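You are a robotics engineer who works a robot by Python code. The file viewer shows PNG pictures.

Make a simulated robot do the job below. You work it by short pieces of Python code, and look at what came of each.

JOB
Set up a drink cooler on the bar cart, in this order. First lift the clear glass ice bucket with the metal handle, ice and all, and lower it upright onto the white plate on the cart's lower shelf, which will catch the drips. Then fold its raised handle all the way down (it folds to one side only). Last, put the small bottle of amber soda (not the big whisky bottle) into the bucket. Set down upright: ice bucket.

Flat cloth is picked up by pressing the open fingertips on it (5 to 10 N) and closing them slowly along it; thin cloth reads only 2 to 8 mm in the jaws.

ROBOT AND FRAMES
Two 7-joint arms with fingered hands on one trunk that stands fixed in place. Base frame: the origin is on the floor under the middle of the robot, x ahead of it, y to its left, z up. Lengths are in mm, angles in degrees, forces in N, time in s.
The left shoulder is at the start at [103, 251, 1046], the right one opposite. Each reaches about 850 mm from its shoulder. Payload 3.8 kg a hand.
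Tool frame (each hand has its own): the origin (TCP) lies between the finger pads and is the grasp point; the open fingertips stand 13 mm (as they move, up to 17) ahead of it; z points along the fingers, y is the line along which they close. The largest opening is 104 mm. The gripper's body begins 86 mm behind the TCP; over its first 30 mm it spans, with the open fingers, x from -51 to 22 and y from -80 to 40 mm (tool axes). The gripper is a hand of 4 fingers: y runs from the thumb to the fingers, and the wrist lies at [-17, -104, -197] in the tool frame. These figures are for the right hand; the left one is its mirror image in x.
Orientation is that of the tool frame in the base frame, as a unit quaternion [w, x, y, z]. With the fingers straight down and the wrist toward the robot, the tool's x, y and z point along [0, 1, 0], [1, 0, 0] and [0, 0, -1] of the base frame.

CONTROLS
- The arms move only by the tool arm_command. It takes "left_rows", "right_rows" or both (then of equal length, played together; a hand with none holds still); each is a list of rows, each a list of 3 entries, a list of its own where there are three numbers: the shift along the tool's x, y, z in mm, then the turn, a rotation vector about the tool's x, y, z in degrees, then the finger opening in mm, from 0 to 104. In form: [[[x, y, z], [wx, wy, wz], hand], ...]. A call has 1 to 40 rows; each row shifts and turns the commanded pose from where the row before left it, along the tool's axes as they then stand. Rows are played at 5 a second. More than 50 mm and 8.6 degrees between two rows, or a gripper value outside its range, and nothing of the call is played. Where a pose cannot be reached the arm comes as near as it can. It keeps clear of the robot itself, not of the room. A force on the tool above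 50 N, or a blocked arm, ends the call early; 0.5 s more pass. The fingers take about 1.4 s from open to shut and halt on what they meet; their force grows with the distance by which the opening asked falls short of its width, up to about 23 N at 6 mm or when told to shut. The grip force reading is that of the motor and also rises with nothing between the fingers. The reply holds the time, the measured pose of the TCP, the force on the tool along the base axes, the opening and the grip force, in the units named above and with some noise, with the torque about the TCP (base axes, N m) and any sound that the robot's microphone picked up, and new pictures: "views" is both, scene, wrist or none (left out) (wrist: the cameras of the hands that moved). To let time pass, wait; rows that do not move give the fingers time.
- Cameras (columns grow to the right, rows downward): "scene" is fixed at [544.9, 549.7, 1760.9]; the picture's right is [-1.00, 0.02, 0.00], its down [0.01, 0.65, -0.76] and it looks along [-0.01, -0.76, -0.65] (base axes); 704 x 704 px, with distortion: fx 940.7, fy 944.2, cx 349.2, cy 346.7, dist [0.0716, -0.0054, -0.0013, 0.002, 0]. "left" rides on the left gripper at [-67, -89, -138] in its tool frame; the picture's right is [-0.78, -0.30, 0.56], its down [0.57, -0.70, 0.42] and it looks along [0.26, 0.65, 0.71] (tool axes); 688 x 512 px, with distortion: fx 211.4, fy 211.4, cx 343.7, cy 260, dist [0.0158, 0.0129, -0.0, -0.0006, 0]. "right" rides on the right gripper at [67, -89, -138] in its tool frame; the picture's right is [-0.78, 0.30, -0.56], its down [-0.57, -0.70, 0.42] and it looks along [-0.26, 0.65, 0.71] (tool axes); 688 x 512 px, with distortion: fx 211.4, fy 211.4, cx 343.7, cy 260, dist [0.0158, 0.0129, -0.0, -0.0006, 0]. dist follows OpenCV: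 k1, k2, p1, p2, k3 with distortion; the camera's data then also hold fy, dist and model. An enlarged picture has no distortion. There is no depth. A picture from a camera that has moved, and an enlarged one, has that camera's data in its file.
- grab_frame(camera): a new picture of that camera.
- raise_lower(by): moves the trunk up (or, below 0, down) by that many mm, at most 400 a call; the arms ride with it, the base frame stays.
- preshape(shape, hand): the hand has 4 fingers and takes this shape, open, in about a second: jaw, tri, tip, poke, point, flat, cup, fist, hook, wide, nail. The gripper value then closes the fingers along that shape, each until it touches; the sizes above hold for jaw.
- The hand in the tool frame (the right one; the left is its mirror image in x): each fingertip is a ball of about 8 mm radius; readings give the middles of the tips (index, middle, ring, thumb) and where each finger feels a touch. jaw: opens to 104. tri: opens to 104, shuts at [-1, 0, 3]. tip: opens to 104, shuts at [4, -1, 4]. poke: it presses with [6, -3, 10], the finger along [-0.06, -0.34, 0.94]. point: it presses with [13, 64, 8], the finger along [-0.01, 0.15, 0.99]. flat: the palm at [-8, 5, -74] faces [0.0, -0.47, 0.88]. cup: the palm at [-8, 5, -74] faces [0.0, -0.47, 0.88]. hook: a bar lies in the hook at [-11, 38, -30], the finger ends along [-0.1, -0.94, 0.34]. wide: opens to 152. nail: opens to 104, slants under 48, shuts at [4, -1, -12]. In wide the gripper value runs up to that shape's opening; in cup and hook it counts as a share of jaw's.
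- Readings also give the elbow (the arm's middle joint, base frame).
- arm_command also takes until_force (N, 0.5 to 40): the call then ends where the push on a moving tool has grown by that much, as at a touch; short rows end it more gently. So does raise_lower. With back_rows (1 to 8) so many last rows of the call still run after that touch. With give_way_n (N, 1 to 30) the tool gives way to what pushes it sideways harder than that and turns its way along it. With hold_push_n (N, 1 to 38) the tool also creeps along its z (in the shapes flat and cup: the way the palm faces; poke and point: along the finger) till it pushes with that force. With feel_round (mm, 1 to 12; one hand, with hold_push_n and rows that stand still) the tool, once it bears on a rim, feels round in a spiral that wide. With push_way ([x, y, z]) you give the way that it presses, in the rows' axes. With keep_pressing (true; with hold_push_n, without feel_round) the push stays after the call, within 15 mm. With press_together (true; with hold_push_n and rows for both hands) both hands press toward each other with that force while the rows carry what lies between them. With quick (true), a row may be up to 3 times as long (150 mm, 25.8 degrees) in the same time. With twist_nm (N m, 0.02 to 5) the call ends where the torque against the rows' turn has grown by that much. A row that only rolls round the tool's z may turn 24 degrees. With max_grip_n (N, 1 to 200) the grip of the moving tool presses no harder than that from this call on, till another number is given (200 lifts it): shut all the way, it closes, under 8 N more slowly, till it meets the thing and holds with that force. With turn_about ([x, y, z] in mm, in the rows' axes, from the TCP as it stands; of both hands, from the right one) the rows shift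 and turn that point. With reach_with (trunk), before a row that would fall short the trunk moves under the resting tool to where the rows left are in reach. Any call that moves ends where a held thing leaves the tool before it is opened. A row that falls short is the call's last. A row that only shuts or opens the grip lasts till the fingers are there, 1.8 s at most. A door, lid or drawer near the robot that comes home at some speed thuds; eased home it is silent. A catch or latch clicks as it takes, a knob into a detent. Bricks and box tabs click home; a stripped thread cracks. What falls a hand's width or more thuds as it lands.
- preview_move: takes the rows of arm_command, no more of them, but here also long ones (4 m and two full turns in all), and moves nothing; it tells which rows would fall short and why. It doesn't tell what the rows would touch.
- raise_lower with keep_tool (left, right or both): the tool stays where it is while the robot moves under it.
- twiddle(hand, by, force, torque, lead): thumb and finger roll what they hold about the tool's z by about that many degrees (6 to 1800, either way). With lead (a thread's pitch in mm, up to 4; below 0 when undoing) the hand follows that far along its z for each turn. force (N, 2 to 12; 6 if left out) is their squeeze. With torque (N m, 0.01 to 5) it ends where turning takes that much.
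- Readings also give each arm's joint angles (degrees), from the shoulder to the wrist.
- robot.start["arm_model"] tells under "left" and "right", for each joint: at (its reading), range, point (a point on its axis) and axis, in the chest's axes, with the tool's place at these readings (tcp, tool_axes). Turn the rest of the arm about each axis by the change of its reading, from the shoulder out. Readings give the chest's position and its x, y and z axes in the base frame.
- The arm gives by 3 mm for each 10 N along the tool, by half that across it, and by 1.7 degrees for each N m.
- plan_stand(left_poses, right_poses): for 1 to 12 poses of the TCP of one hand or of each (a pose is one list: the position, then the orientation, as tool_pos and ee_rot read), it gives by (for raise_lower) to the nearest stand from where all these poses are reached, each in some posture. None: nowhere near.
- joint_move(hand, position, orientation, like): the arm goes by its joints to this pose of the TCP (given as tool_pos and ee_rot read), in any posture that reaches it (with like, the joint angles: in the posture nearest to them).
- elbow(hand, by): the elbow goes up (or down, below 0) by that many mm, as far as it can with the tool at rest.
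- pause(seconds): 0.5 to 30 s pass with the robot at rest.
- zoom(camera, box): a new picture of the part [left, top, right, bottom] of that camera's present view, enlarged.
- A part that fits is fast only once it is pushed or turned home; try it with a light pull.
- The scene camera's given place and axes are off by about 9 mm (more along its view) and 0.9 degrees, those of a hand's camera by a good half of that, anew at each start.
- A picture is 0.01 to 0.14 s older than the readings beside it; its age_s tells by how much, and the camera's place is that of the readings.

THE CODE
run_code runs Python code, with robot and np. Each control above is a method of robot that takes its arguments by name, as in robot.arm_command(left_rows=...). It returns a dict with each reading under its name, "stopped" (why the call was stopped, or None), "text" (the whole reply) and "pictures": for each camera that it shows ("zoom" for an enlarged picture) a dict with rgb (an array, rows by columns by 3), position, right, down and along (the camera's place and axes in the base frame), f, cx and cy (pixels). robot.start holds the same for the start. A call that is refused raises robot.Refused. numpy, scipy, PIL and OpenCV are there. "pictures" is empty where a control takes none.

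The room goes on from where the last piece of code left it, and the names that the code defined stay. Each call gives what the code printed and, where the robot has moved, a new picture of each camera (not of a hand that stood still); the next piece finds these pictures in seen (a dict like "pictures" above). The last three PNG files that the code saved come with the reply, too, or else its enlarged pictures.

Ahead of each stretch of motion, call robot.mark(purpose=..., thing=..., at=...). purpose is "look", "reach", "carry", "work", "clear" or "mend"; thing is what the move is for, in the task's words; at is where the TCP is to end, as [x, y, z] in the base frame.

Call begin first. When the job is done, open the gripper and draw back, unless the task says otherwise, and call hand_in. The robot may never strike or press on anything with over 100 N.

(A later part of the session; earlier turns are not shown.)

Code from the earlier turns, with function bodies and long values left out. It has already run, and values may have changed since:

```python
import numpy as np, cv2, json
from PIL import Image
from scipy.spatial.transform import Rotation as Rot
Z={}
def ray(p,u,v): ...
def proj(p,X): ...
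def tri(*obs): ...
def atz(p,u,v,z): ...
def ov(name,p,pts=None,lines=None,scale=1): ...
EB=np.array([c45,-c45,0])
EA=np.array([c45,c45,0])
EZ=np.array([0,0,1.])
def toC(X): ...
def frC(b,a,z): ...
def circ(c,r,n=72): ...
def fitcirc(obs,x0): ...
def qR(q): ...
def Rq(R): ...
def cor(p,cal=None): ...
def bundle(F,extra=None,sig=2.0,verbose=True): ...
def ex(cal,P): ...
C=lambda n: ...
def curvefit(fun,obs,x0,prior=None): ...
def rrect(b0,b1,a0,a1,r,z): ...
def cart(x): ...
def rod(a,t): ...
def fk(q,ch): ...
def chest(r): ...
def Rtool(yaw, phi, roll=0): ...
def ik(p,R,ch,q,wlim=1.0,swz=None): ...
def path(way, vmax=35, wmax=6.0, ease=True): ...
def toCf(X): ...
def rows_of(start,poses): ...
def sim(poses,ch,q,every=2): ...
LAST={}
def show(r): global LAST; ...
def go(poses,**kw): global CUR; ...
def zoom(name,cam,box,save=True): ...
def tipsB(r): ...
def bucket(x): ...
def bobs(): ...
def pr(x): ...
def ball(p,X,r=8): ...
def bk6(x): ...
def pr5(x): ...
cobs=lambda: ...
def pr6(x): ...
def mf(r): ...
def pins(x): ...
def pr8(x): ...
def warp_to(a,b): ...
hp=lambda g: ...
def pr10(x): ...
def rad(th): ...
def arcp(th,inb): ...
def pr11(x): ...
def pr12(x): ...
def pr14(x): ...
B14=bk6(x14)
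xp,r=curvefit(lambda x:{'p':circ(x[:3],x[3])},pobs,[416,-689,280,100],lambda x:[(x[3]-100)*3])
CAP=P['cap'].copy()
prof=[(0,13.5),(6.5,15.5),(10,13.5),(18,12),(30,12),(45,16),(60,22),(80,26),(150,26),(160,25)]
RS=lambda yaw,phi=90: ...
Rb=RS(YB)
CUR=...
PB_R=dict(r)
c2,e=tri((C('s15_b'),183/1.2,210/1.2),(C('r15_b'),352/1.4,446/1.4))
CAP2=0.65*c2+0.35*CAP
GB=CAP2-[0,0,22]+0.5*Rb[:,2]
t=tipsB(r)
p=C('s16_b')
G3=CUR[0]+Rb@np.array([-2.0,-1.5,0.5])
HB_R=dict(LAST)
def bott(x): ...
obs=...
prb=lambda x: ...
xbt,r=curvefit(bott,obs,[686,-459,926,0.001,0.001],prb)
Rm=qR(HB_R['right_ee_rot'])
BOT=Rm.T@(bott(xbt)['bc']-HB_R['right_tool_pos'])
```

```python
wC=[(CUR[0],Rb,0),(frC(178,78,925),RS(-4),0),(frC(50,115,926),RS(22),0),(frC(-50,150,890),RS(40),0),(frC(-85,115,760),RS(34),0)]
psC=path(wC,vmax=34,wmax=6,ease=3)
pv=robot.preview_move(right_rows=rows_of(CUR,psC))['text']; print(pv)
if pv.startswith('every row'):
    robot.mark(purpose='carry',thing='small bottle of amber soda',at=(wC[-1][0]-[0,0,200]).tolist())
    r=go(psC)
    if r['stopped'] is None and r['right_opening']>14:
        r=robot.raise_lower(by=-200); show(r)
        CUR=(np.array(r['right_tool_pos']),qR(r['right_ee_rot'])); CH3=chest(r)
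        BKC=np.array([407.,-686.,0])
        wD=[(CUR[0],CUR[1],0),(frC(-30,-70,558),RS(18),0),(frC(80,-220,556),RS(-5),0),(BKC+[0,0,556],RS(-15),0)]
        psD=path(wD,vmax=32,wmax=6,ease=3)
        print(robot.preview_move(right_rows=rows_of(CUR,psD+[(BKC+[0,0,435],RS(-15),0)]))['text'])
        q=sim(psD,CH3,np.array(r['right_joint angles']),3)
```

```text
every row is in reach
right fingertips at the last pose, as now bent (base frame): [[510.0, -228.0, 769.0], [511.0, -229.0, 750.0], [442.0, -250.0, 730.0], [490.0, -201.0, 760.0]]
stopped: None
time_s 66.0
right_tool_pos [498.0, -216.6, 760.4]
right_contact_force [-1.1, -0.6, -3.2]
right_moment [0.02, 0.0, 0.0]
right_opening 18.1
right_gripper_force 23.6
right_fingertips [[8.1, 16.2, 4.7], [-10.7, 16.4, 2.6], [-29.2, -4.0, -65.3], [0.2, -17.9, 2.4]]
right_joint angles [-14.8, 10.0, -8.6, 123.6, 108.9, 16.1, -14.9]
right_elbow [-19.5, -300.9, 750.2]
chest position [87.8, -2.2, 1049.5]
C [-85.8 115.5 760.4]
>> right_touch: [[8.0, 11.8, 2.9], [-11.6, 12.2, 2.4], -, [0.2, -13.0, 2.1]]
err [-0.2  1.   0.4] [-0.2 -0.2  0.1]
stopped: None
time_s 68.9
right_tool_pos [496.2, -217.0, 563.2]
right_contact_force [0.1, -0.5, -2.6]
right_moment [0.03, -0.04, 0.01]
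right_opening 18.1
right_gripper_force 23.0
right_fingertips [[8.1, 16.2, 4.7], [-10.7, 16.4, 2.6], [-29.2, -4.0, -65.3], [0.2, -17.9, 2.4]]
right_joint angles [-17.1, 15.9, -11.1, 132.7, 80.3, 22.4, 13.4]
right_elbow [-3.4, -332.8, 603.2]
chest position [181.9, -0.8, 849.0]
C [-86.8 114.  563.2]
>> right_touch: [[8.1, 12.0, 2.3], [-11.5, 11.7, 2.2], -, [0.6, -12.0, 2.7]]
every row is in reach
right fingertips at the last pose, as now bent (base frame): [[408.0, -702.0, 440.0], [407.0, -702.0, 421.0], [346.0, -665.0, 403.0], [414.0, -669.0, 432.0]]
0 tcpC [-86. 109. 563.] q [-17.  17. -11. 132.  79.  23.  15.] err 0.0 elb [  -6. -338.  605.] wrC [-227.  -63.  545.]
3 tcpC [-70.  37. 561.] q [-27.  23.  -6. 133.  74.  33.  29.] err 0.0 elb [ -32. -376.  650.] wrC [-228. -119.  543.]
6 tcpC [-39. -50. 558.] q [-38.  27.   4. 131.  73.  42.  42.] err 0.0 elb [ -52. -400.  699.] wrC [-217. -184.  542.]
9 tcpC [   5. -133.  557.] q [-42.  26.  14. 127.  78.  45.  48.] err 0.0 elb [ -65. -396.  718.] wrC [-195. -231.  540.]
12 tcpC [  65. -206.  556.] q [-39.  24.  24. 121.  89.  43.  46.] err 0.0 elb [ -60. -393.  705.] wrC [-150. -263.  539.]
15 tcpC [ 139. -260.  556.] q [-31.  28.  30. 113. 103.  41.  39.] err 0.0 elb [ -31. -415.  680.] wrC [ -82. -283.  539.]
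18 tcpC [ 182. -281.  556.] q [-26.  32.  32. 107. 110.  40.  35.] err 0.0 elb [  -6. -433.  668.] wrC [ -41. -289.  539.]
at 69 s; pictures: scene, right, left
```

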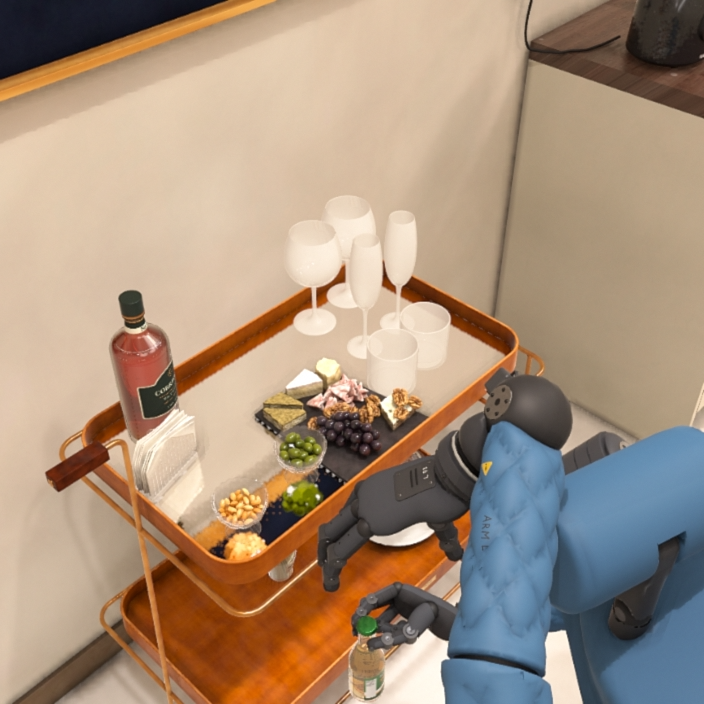

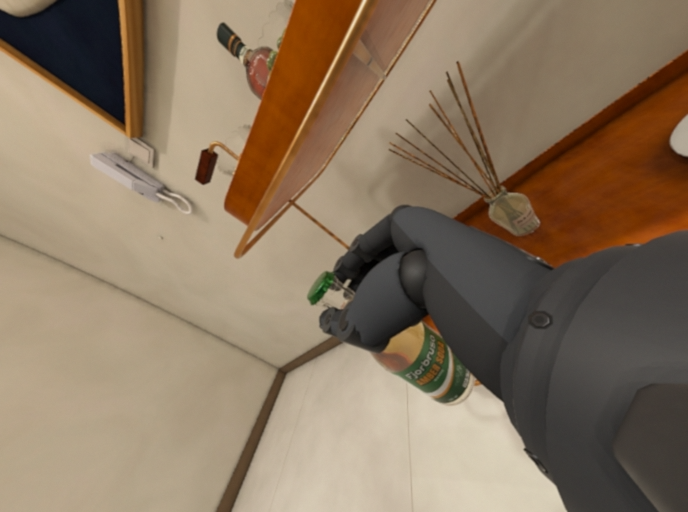

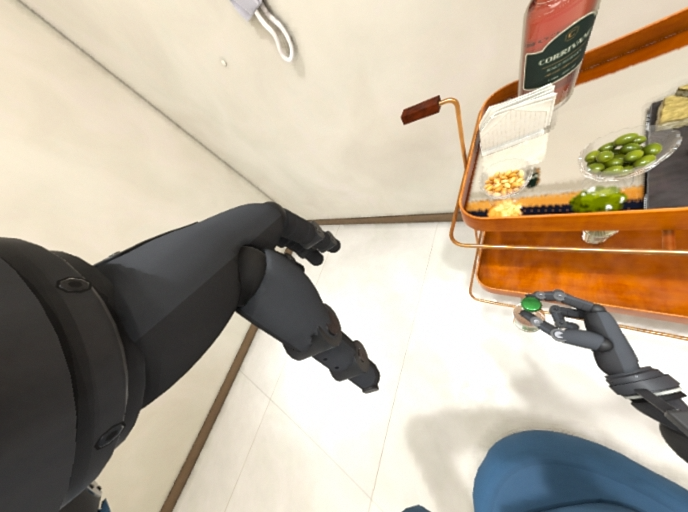

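```python
Ri=RS(-15); TI=BKC+8*EA+2*Ri[:,2]
wD=[(CUR[0],CUR[1],0),(frC(-30,-70,557),RS(18),0),(frC(80,-215,555),RS(-5),0),(TI+[0,0,554],Ri,0)]
psD=path(wD,vmax=32,wmax=6,ease=3)
robot.mark(purpose='carry',thing='small bottle of amber soda',at=(TI+[0,0,450]).tolist())
r=go(psD); mf(r)
zoom('r18_k','right',[380,280,600,500],save=False)
p=C('r18_k'); Rm=qR(r['right_ee_rot']); bc=np.array(r['right_tool_pos'])+Rm@BOT
ov('o1',p,lines=[B14['rim'],B14['base'],B14['h'],circ(bc,26)],pts=[[396.8,-693.8,310.5]],scale=1.4); print(bc)
```

```text
stopped: None
time_s 73.1
right_tool_pos [415.6, -679.9, 552.4]
right_contact_force [0.5, 0.2, -3.8]
right_moment [-0.01, -0.02, 0.01]
right_opening 18.2
right_gripper_force 23.5
right_fingertips [[7.9, 14.9, 2.8], [-10.7, 16.4, 2.6], [-29.2, -4.0, -65.3], [0.4, -19.2, 1.9]]
right_joint angles [-26.0, 32.4, 30.5, 107.6, 110.8, 41.6, 33.5]
right_elbow [-2.1, -436.8, 665.4]
chest position [182.0, -1.0, 849.2]
C [ 183.5 -270.3  552.4]
>> right_touch: [[8.7, 10.9, 3.2], [-10.2, 11.1, 2.1], -, [0.0, -13.2, 2.0]]
err [ 1.   1.  -1.6] [0.2 0.1 0. ]
['right_touch: [[8.7, 10.9, 3.2], [-10.2, 11.1, 2.1], -, [0.0, -13.2, 2.0]]']
[ 411.78981373 -676.93926255  414.12847707]
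at 73 s; pictures: scene, right, o1.png
```

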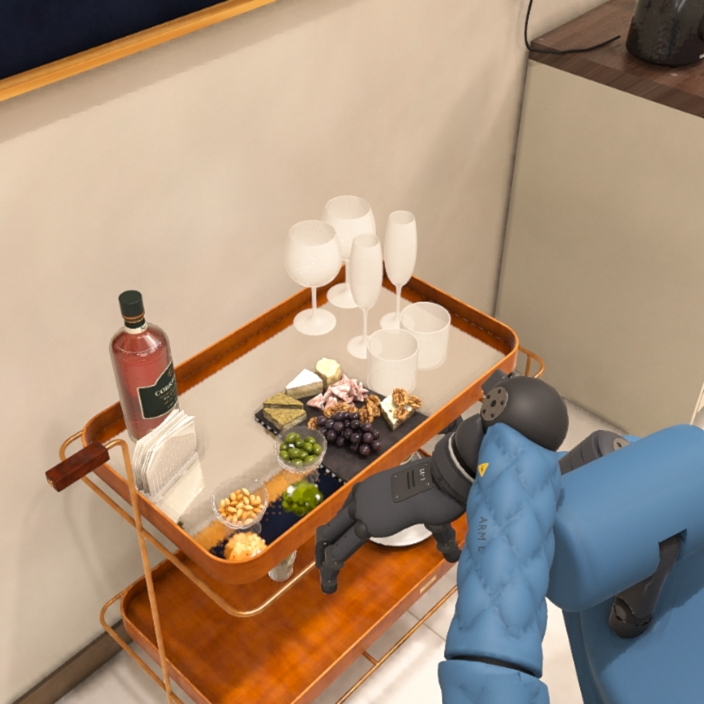

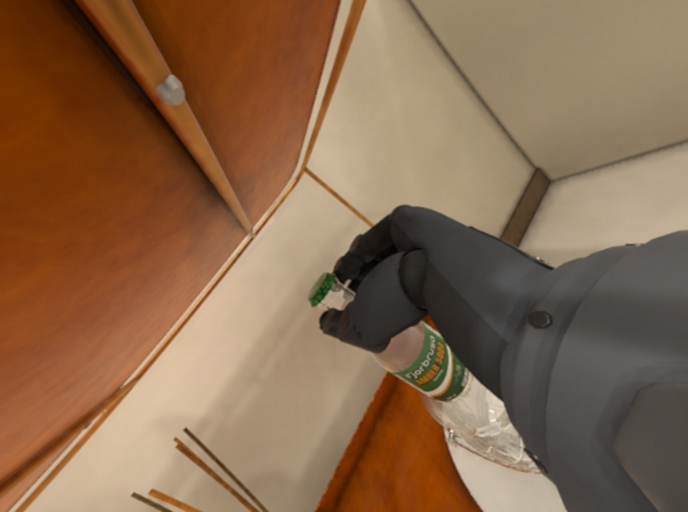

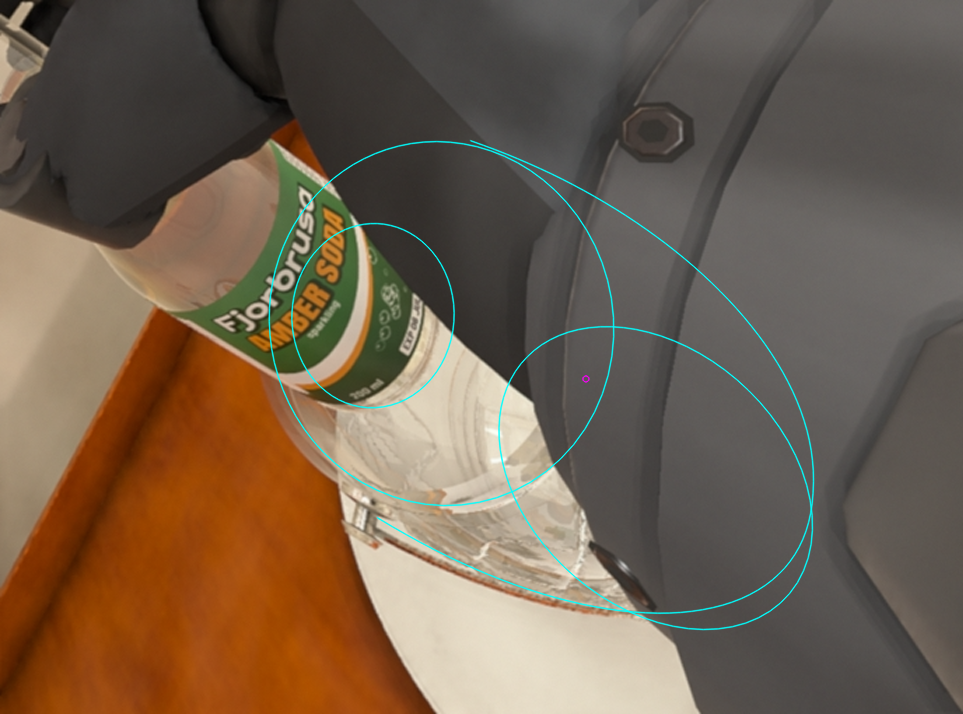

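```python
p0=CUR[0].copy(); T2=p0+5*EA+2*EB
robot.mark(purpose='carry',thing='small bottle of amber soda',at=[T2[0],T2[1],445.])
r=go([(p0+(T2-p0)*min(1,h/50)-[0,0,h],Ri,0) for h in (4,13,27,43,58,70,78)]); mf(r)
if r['stopped'] is None:
    p1=CUR[0].copy()
    r=go([(p1-[0,0,h],Ri,0) for h in np.arange(3,50,3.)],until_force=3.0); mf(r)
zoom('r19_k','right',[300,240,560,500],save=False)
p=C('r19_k'); Rm=qR(r['right_ee_rot']); bc=np.array(r['right_tool_pos'])+Rm@BOT
ov('o1',p,lines=[B14['rim'],B14['base'],circ(bc,26)],pts=[[396.8,-693.8,310.5]],scale=1.4); print(bc)
```

```text
stopped: None
time_s 74.9
right_tool_pos [420.3, -680.3, 475.5]
right_contact_force [0.7, 0.4, -3.8]
right_moment [0.01, 0.03, 0.01]
right_opening 18.1
right_gripper_force 23.1
right_fingertips [[7.9, 14.9, 2.8], [-10.7, 16.4, 2.6], [-29.2, -4.0, -65.3], [1.0, -19.0, 2.6]]
right_joint angles [-16.0, 31.6, 20.3, 92.1, 96.1, 43.8, 46.6]
right_elbow [29.3, -431.2, 631.5]
chest position [183.4, -1.6, 848.8]
C [ 187.1 -267.3  475.5]
>> right_touch: [[7.9, 10.7, 2.8], [-10.8, 11.3, 2.0], -, [0.2, -14.1, 2.6]]
err [ 0.8 -1.6 -0.5] [0.2 0.1 0. ]
['right_touch: [[7.9, 10.7, 2.8], [-10.8, 11.3, 2.0], -, [0.2, -14.1, 2.6]]']
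stopped: stopped in row 6 (right hand): the force on the tool changed by as much as was asked; the commanded pose now lies on the row's line, as far along as the tool got
time_s 76.5
right_tool_pos [421.3, -677.8, 463.4]
right_contact_force [-0.4, 0.3, -1.2]
right_moment [-0.02, 0.0, 0.01]
right_opening 18.1
right_gripper_force 23.1
right_fingertips [[7.9, 14.9, 2.8], [-10.7, 16.4, 2.6], [-29.2, -4.0, -65.3], [-0.3, -18.8, 2.7]]
right_joint angles [-14.5, 31.4, 19.0, 89.7, 94.1, 44.2, 48.5]
right_elbow [33.5, -429.4, 625.0]
chest position [183.3, -1.4, 848.7]
C [ 186.  -264.8  463.4]
>> right_touch: [[7.9, 11.1, 3.1], [-11.6, 11.2, 2.6], -, [0.1, -14.2, 2.6]]
err [ 1.8  0.9 35.4] [ 0.1  0.2 -0. ]
['right_touch: [[7.9, 11.1, 3.1], [-11.6, 11.2, 2.6], -, [0.1, -14.2, 2.6]]']
[ 417.46810398 -675.02808168  325.12516288]
at 77 s; pictures: scene, right, o1.png
```

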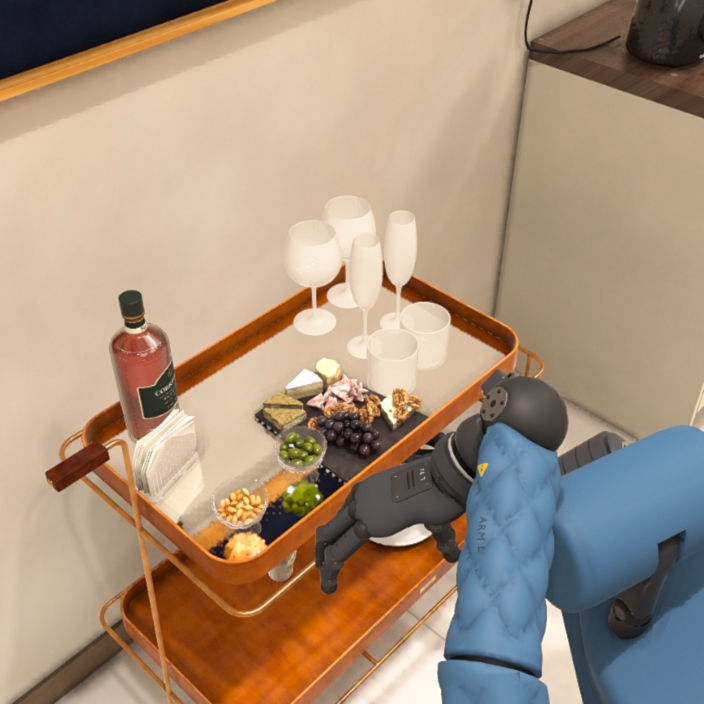

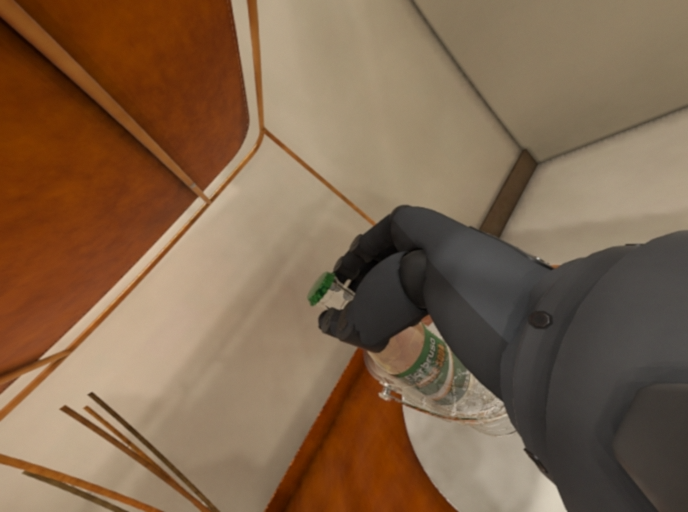

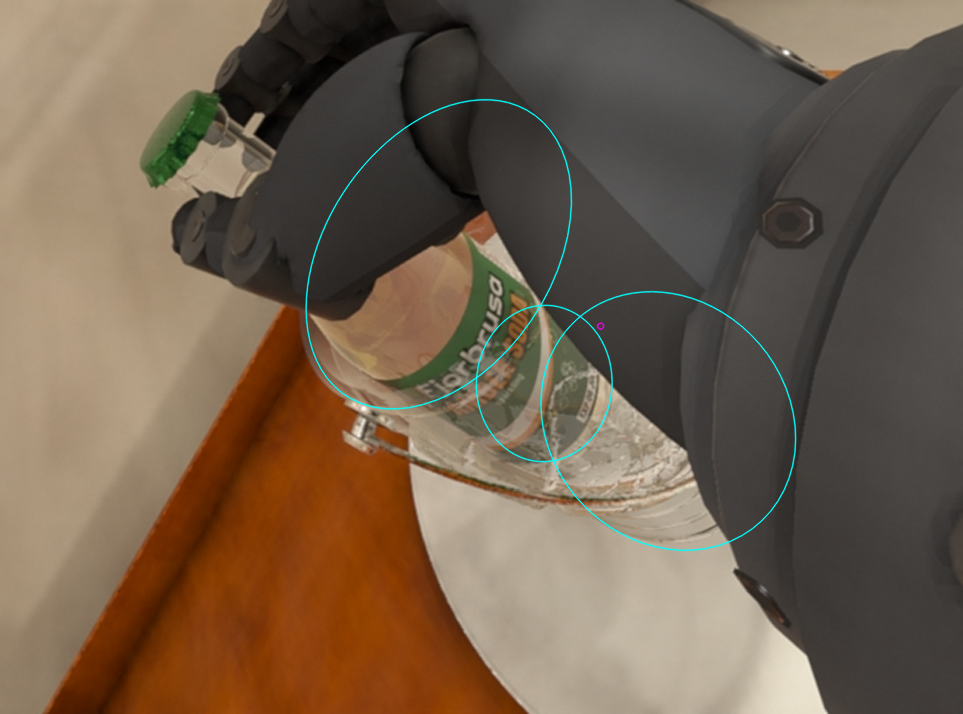

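```python
p0=CUR[0].copy(); Rc=CUR[1]; foot=p0-[0,0,138]-15*EA
axl=np.cross(EZ,EA)
poses=[]
for k,a in enumerate(np.linspace(0.7,5.6,8)):
    Q=Rot.from_rotvec(np.radians(a)*axl).as_matrix()
    poses.append((foot+Q@(p0-foot)-[0,0,min(1.2,0.4*(k+1))],Q@Rc,0))
poses+=[poses[-1]]*2
robot.mark(purpose='carry',thing='small bottle of amber soda',at=poses[-1][0].tolist())
r=go(poses,until_force=3.5); mf(r)
zoom('r20_k','right',[300,240,560,500])
```

```text
stopped: stopped in row 6 (right hand): the force on the tool changed by as much as was asked; the commanded pose now lies on the row's line, as far along as the tool got
time_s 78.2
right_tool_pos [424.9, -673.9, 461.1]
right_contact_force [-0.5, 0.3, 0.1]
right_moment [0.02, 0.08, 0.02]
right_opening 18.1
right_gripper_force 22.7
right_fingertips [[7.9, 14.9, 2.8], [-10.7, 16.4, 2.6], [-29.2, -4.0, -65.3], [-0.3, -18.8, 2.7]]
right_joint angles [-14.0, 31.1, 18.7, 90.0, 94.1, 44.3, 44.6]
right_elbow [32.6, -423.6, 618.0]
chest position [183.2, -1.2, 848.8]
C [ 185.8 -259.5  461.1]
>> right_touch: [[7.9, 11.2, 3.2], [-11.3, 11.1, 1.8], -, [0.1, -14.1, 2.3]]
err [-5.9 -5.6  1. ] [ 1.9 -1.6  0.1]
['right_touch: [[7.9, 11.2, 3.2], [-11.3, 11.1, 1.8], -, [0.1, -14.1, 2.3]]']
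at 79 s; pictures: scene, right, r20_k.png
```

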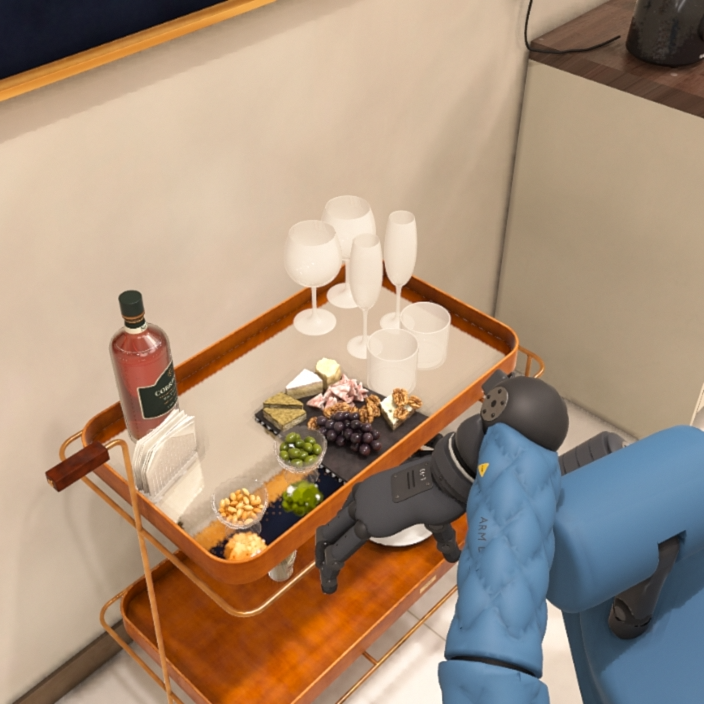

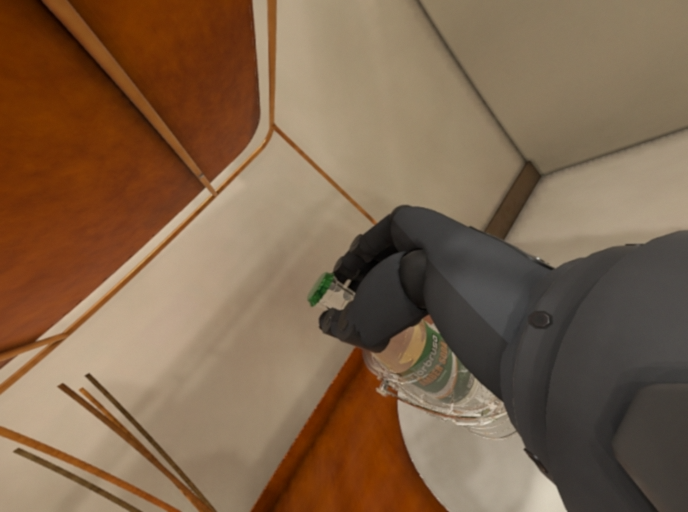

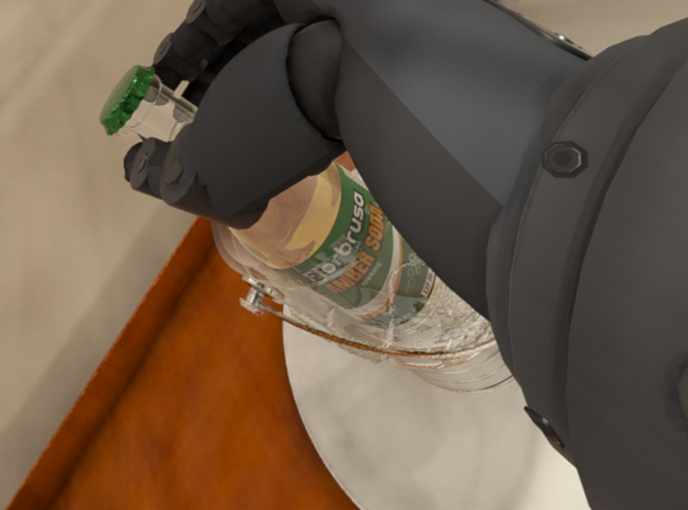

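```python
p0=CUR[0].copy(); Rc=CUR[1]
robot.mark(purpose='clear',thing='small bottle of amber soda',at=p0.tolist())
r=go([(p0,Rc,g) for g in (22,27,33,42,54,66)]+[(p0,Rc,66)]); mf(r)
zoom('r21_k','right',[280,220,560,500])
```

```text
stopped: None
time_s 83.2
right_tool_pos [424.9, -673.3, 460.1]
right_contact_force [-0.4, 0.0, -0.8]
right_moment [0.0, 0.03, -0.02]
right_opening 64.3
right_gripper_force 0.1
right_fingertips [[10.8, 39.7, 3.6], [-10.7, 40.0, 4.5], [-30.4, -7.3, -53.8], [0.2, -41.9, 2.5]]
right_joint angles [-13.7, 31.1, 18.5, 89.6, 93.5, 44.7, 44.8]
right_elbow [36.6, -428.3, 620.7]
chest position [183.2, -1.3, 848.8]
C [ 185.4 -259.1  460.1]
>> right_touch: [-, -, [-32.4, 18.0, -27.0], -]
err [ 0.   0.6 -1. ] [-0.4  0.1  0.1]
['right_mean force: [0.03, 0.08, -0.08]', 'right_touch: [-, -, [-32.4, 18.0, -27.0], -]']
at 83 s; pictures: scene, right, r21_k.png
```

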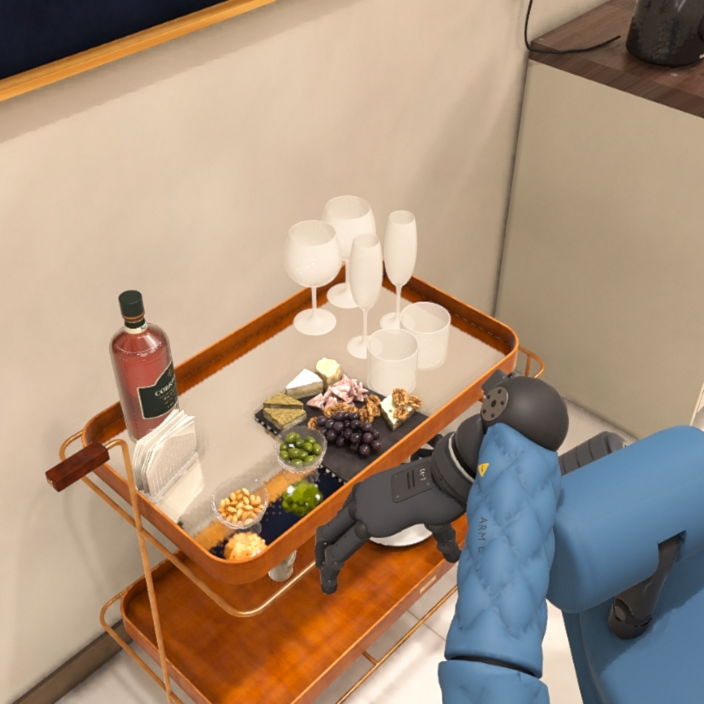

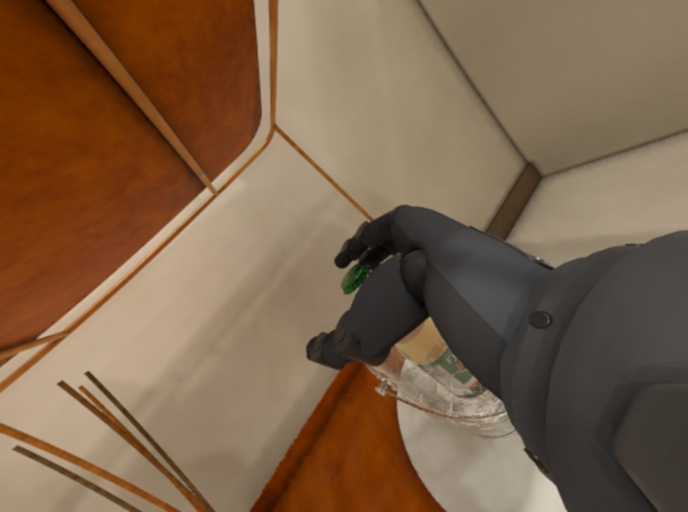

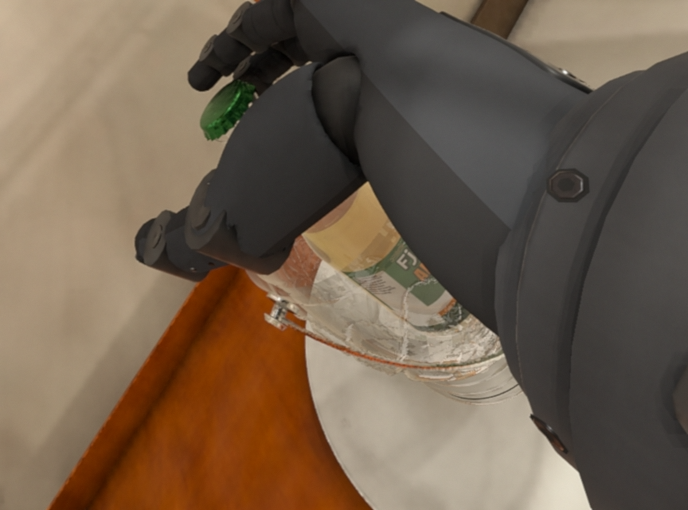

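```python
p0=CUR[0].copy(); Rc=CUR[1]
d=Rc@np.array([0,0.72,-0.69]); d[2]=0; d/=np.linalg.norm(d)
ss=[2,6,11,17,23,29,35,41,46,50]
poses=[(p0+s*d+[0,0,s*0.08],Rc,min(104,66+4.5*(i+1))) for i,s in enumerate(ss)]; poses+=[poses[-1]]
robot.mark(purpose='clear',thing='small bottle of amber soda',at=poses[-1][0].tolist())
r=go(poses); mf(r)
zoom('r22_k','right',[260,200,560,500])
```

```text
stopped: None
time_s 85.7
right_tool_pos [381.0, -700.6, 465.5]
right_contact_force [0.3, 0.3, 0.1]
right_moment [-0.03, 0.0, 0.01]
right_opening 98.8
right_gripper_force 0.1
right_fingertips [[12.0, 59.1, 3.4], [-11.2, 60.6, 4.5], [-30.4, -7.3, -53.8], [-0.4, -59.8, 1.9]]
right_joint angles [-19.8, 32.7, 21.3, 87.2, 89.9, 44.8, 54.4]
right_elbow [17.7, -434.5, 643.2]
chest position [183.1, -1.4, 848.8]
C [ 173.7 -309.4  465.5]
err [-1.2 -0.8  0.4] [-0.4  0.1  0.1]
[]
at 86 s; pictures: scene, right, r22_k.png
```

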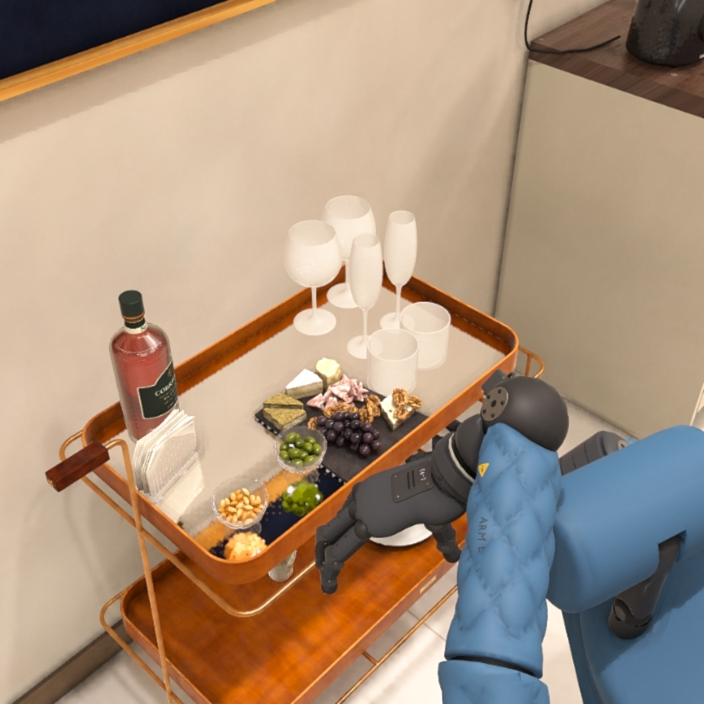

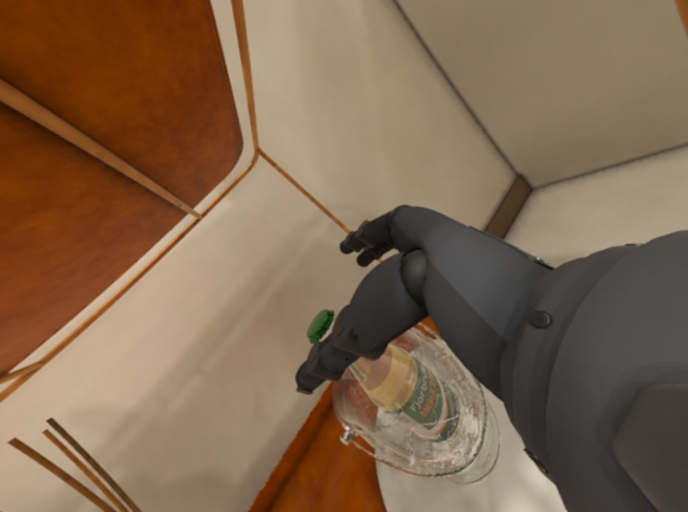

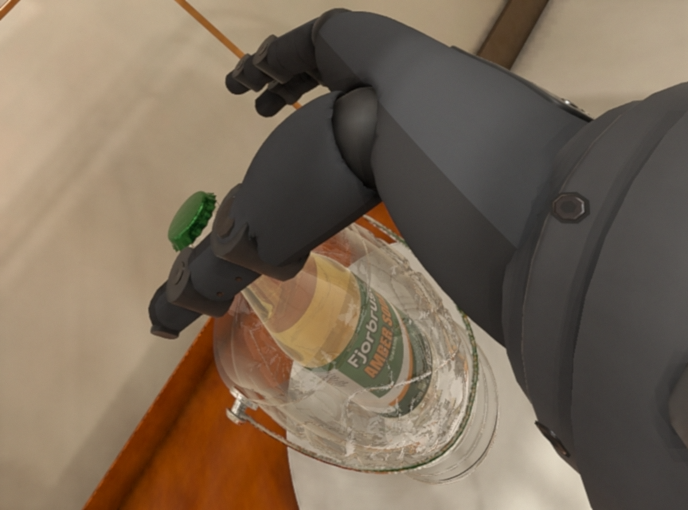

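```python
p0=CUR[0].copy(); Rc=CUR[1]
w=[(p0,Rc,104),(p0-55*Ri[:,2]+[0,0,14],Ri,104),(frC(40,-290,505),RS(-12),104),(frC(-60,-190,520),RS(5),104)]
ps=path(w,vmax=32,wmax=6,ease=2)
pv=robot.preview_move(right_rows=rows_of(CUR,ps))['text']; print(pv)
if pv.startswith('every row'):
    robot.mark(purpose='clear',thing='small bottle of amber soda',at=w[-1][0].tolist())
    r=go(ps); mf(r); print(r['text'][-300:])
```

```text
every row is in reach
right fingertips at the last pose, as now bent (base frame): [[309.0, -508.0, 530.0], [310.0, -509.0, 507.0], [246.0, -448.0, 488.0], [297.0, -390.0, 517.0]]
stopped: None
time_s 88.5
right_tool_pos [299.1, -450.6, 518.8]
right_contact_force [-0.3, 0.2, 0.4]
right_moment [0.0, 0.03, -0.02]
right_opening 98.7
right_gripper_force 0.0
right_fingertips [[12.0, 59.1, 3.4], [-11.2, 60.6, 4.5], [-30.4, -7.3, -53.8], [-0.4, -59.8, 1.9]]
right_joint angles [-48.0, 21.0, 7.5, 118.3, 64.1, 57.8, 60.5]
right_elbow [-88.7, -371.0, 739.1]
chest position [182.9, -2.4, 846.9]
C [ -61.  -190.6  518.8]
err [-1.1  0.3 -1.2] [-0.4 -0.1 -0.2]
[]
1.0, 7.5, 118.3, 64.1, 57.8, 60.5]
right_elbow: [-88.7, -371.0, 739.1]
right joints allow a turn about the tool's z of: [60.0, -290.0]
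trunk travel left (down, up): [0.0, 756.0]
chest position: [182.9, -2.4, 846.9]
chest axes: [[0.8776, 0.0005, -0.4793], [0.0, 1.0, 0.001], [0.4793, -0.0009, 0.8776]]
at 88 s; pictures: scene, right
```

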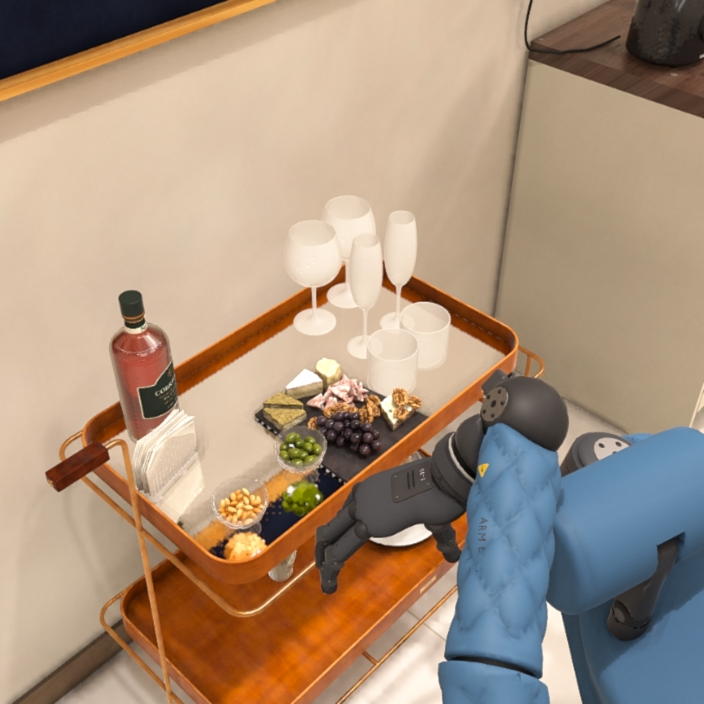

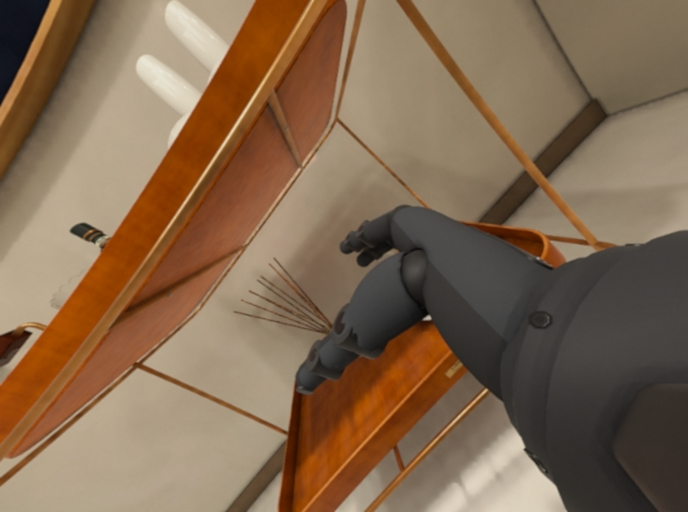

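```python
cam=dict(seen['right']); Rm=qR(LAST['right_ee_rot']); tp=np.array(LAST['right_tool_pos'])
def camat(p,R):
    c=dict(cam); Q=R@Rm.T; c['position']=p+Q@(cam['position']-tp)
    for k in ('right','down','along'): c[k]=Q@cam[k]
    return c
pts=np.array([[407,-686,272],[407,-686,398],[407,-686,465],[352,-649,331]])
for (b,a,z,y) in [(-61,-190,519,5),(-85,-130,520,25),(-85,-100,520,30),(-85,-130,480,30),(-90,-100,470,35)]:
    print(b,a,z,y,proj(camat(frC(b,a,z),RS(y)),pts).round().tolist())
```

```text
-61 -190 519 5 [[444.0, 279.0], [403.0, 245.0], [379.0, 224.0], [448.0, 269.0]]
-85 -130 520 25 [[510.0, 230.0], [468.0, 185.0], [443.0, 158.0], [522.0, 217.0]]
-85 -100 520 30 [[548.0, 212.0], [504.0, 160.0], [478.0, 127.0], [568.0, 195.0]]
-85 -130 480 30 [[515.0, 210.0], [469.0, 158.0], [441.0, 126.0], [525.0, 193.0]]
-90 -100 470 35 [[554.0, 183.0], [505.0, 121.0], [476.0, 81.0], [573.0, 159.0]]
at 88 s; pictures: none, as the robot has not moved
```

```python
w=[(CUR[0],CUR[1],104),(frC(-105,-115,470),RS(32),104)]
ps=path(w,vmax=32,wmax=7,ease=2)
pv=robot.preview_move(right_rows=rows_of(CUR,ps))['text']; print(pv)
if pv.startswith('every row'):
    robot.mark(purpose='clear',thing='bar cart',at=w[-1][0].tolist())
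    r=go(ps); mf(r)
    zoom('r24_k','right',[410,55,630,255]); 
    im=Z['r24_k']['rgb']; Image.fromarray(im).rotate(-50,expand=True,resample=Image.BICUBIC).save('o1.png')
    ov('o2',C('r24_k'),lines=[B14['rim'],B14['base'],B14['h'],circ(xp[:3],xp[3])],scale=1.3)
```

```text
every row is in reach
right fingertips at the last pose, as now bent (base frame): [[356.0, -414.0, 479.0], [357.0, -414.0, 456.0], [273.0, -388.0, 437.0], [292.0, -314.0, 466.0]]
stopped: None
time_s 90.2
right_tool_pos [321.1, -364.7, 466.7]
right_contact_force [0.5, 0.4, -0.2]
right_moment [0.0, -0.02, -0.01]
right_opening 98.7
right_gripper_force 0.0
right_fingertips [[12.0, 59.1, 3.4], [-11.2, 60.6, 4.5], [-30.4, -7.3, -53.8], [-0.4, -59.8, 1.9]]
right_joint angles [-39.9, 34.5, -4.8, 106.3, 46.4, 59.9, 71.3]
right_elbow [-41.1, -431.9, 713.3]
chest position [183.0, -2.5, 846.9]
C [-106.2 -114.3  466.7]
err [-0.3  1.4 -3.3] [-0.4  0.1 -0.2]
[]
at 90 s; pictures: scene, right, r24_k.png, o1.png, o2.png
```

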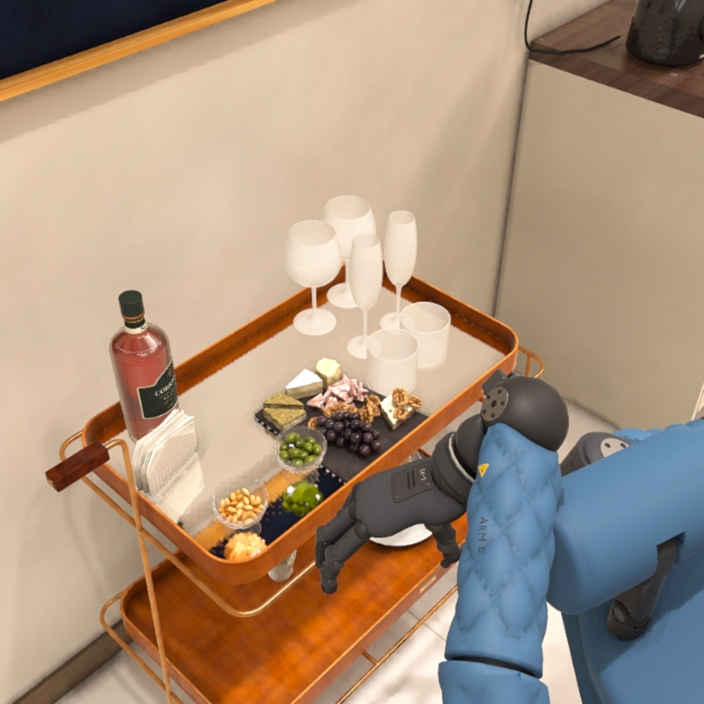

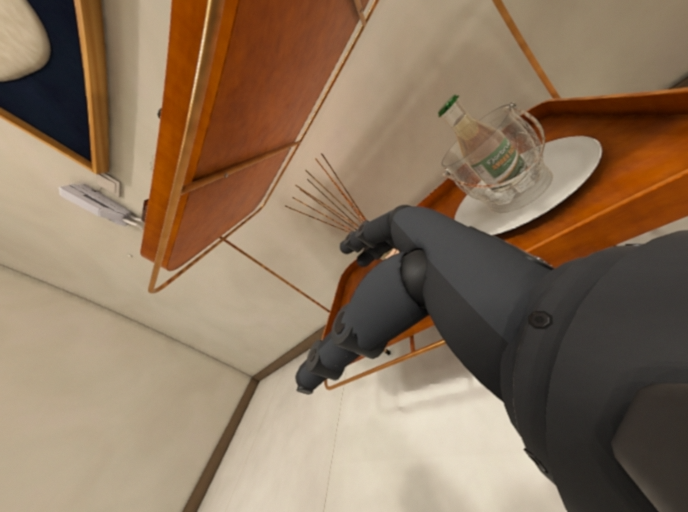

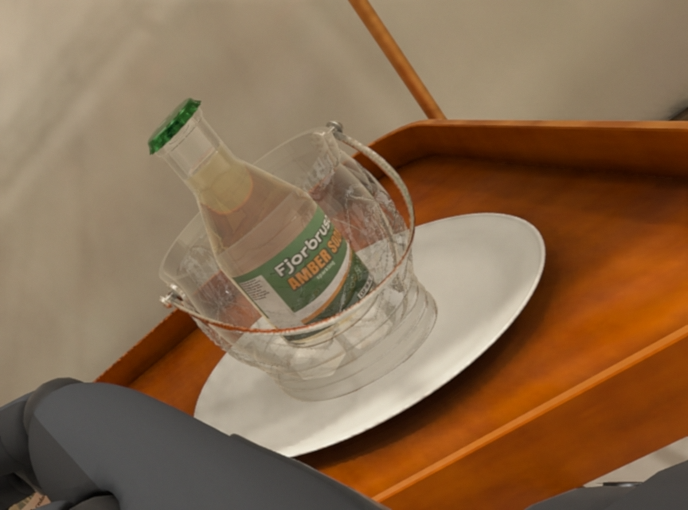

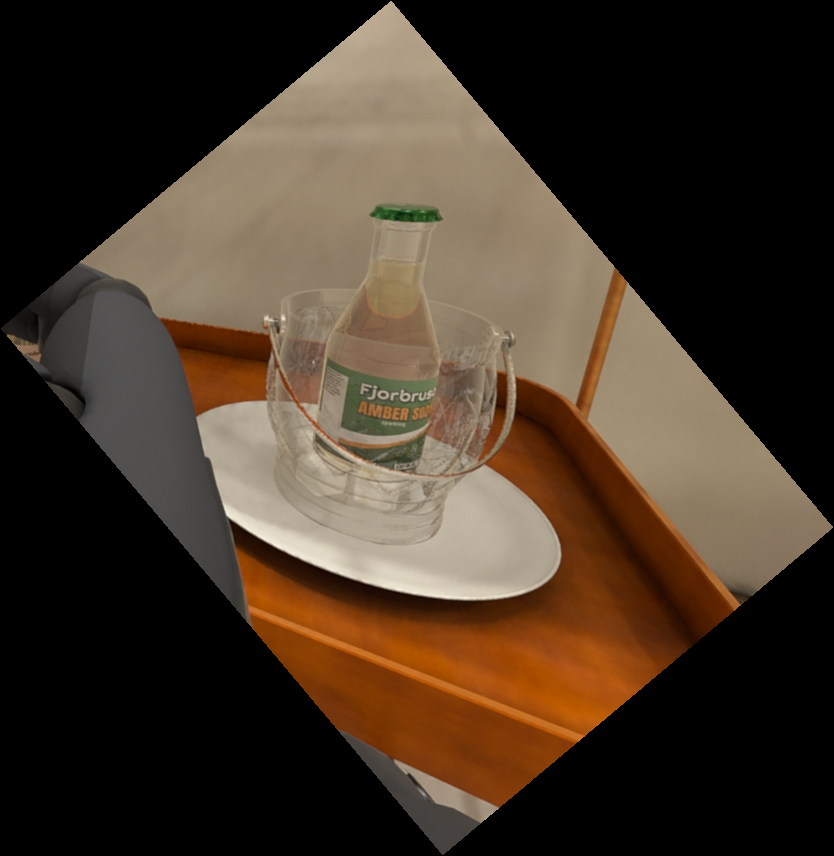

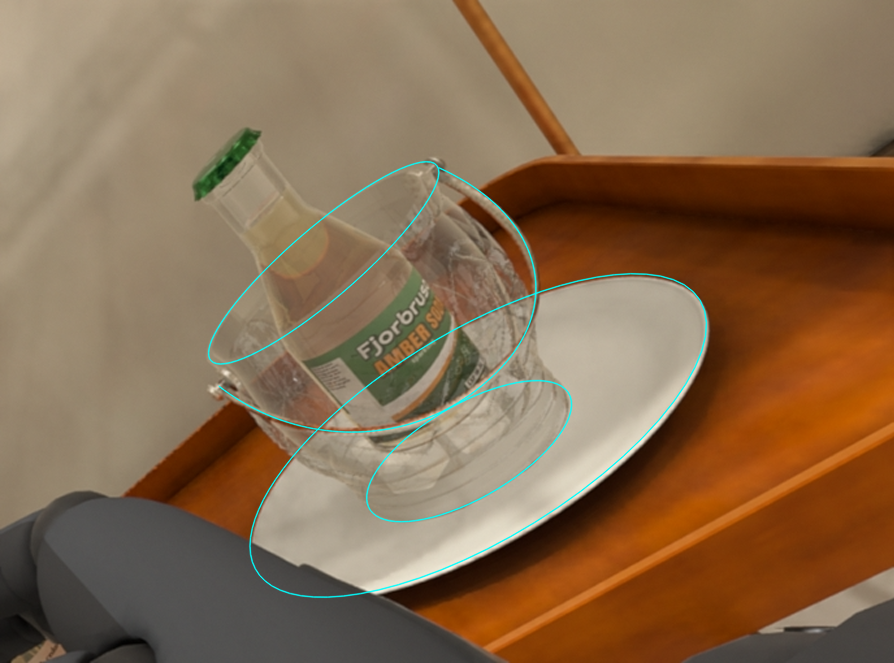

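Request:
hand_in()

```text
Handed in.
```

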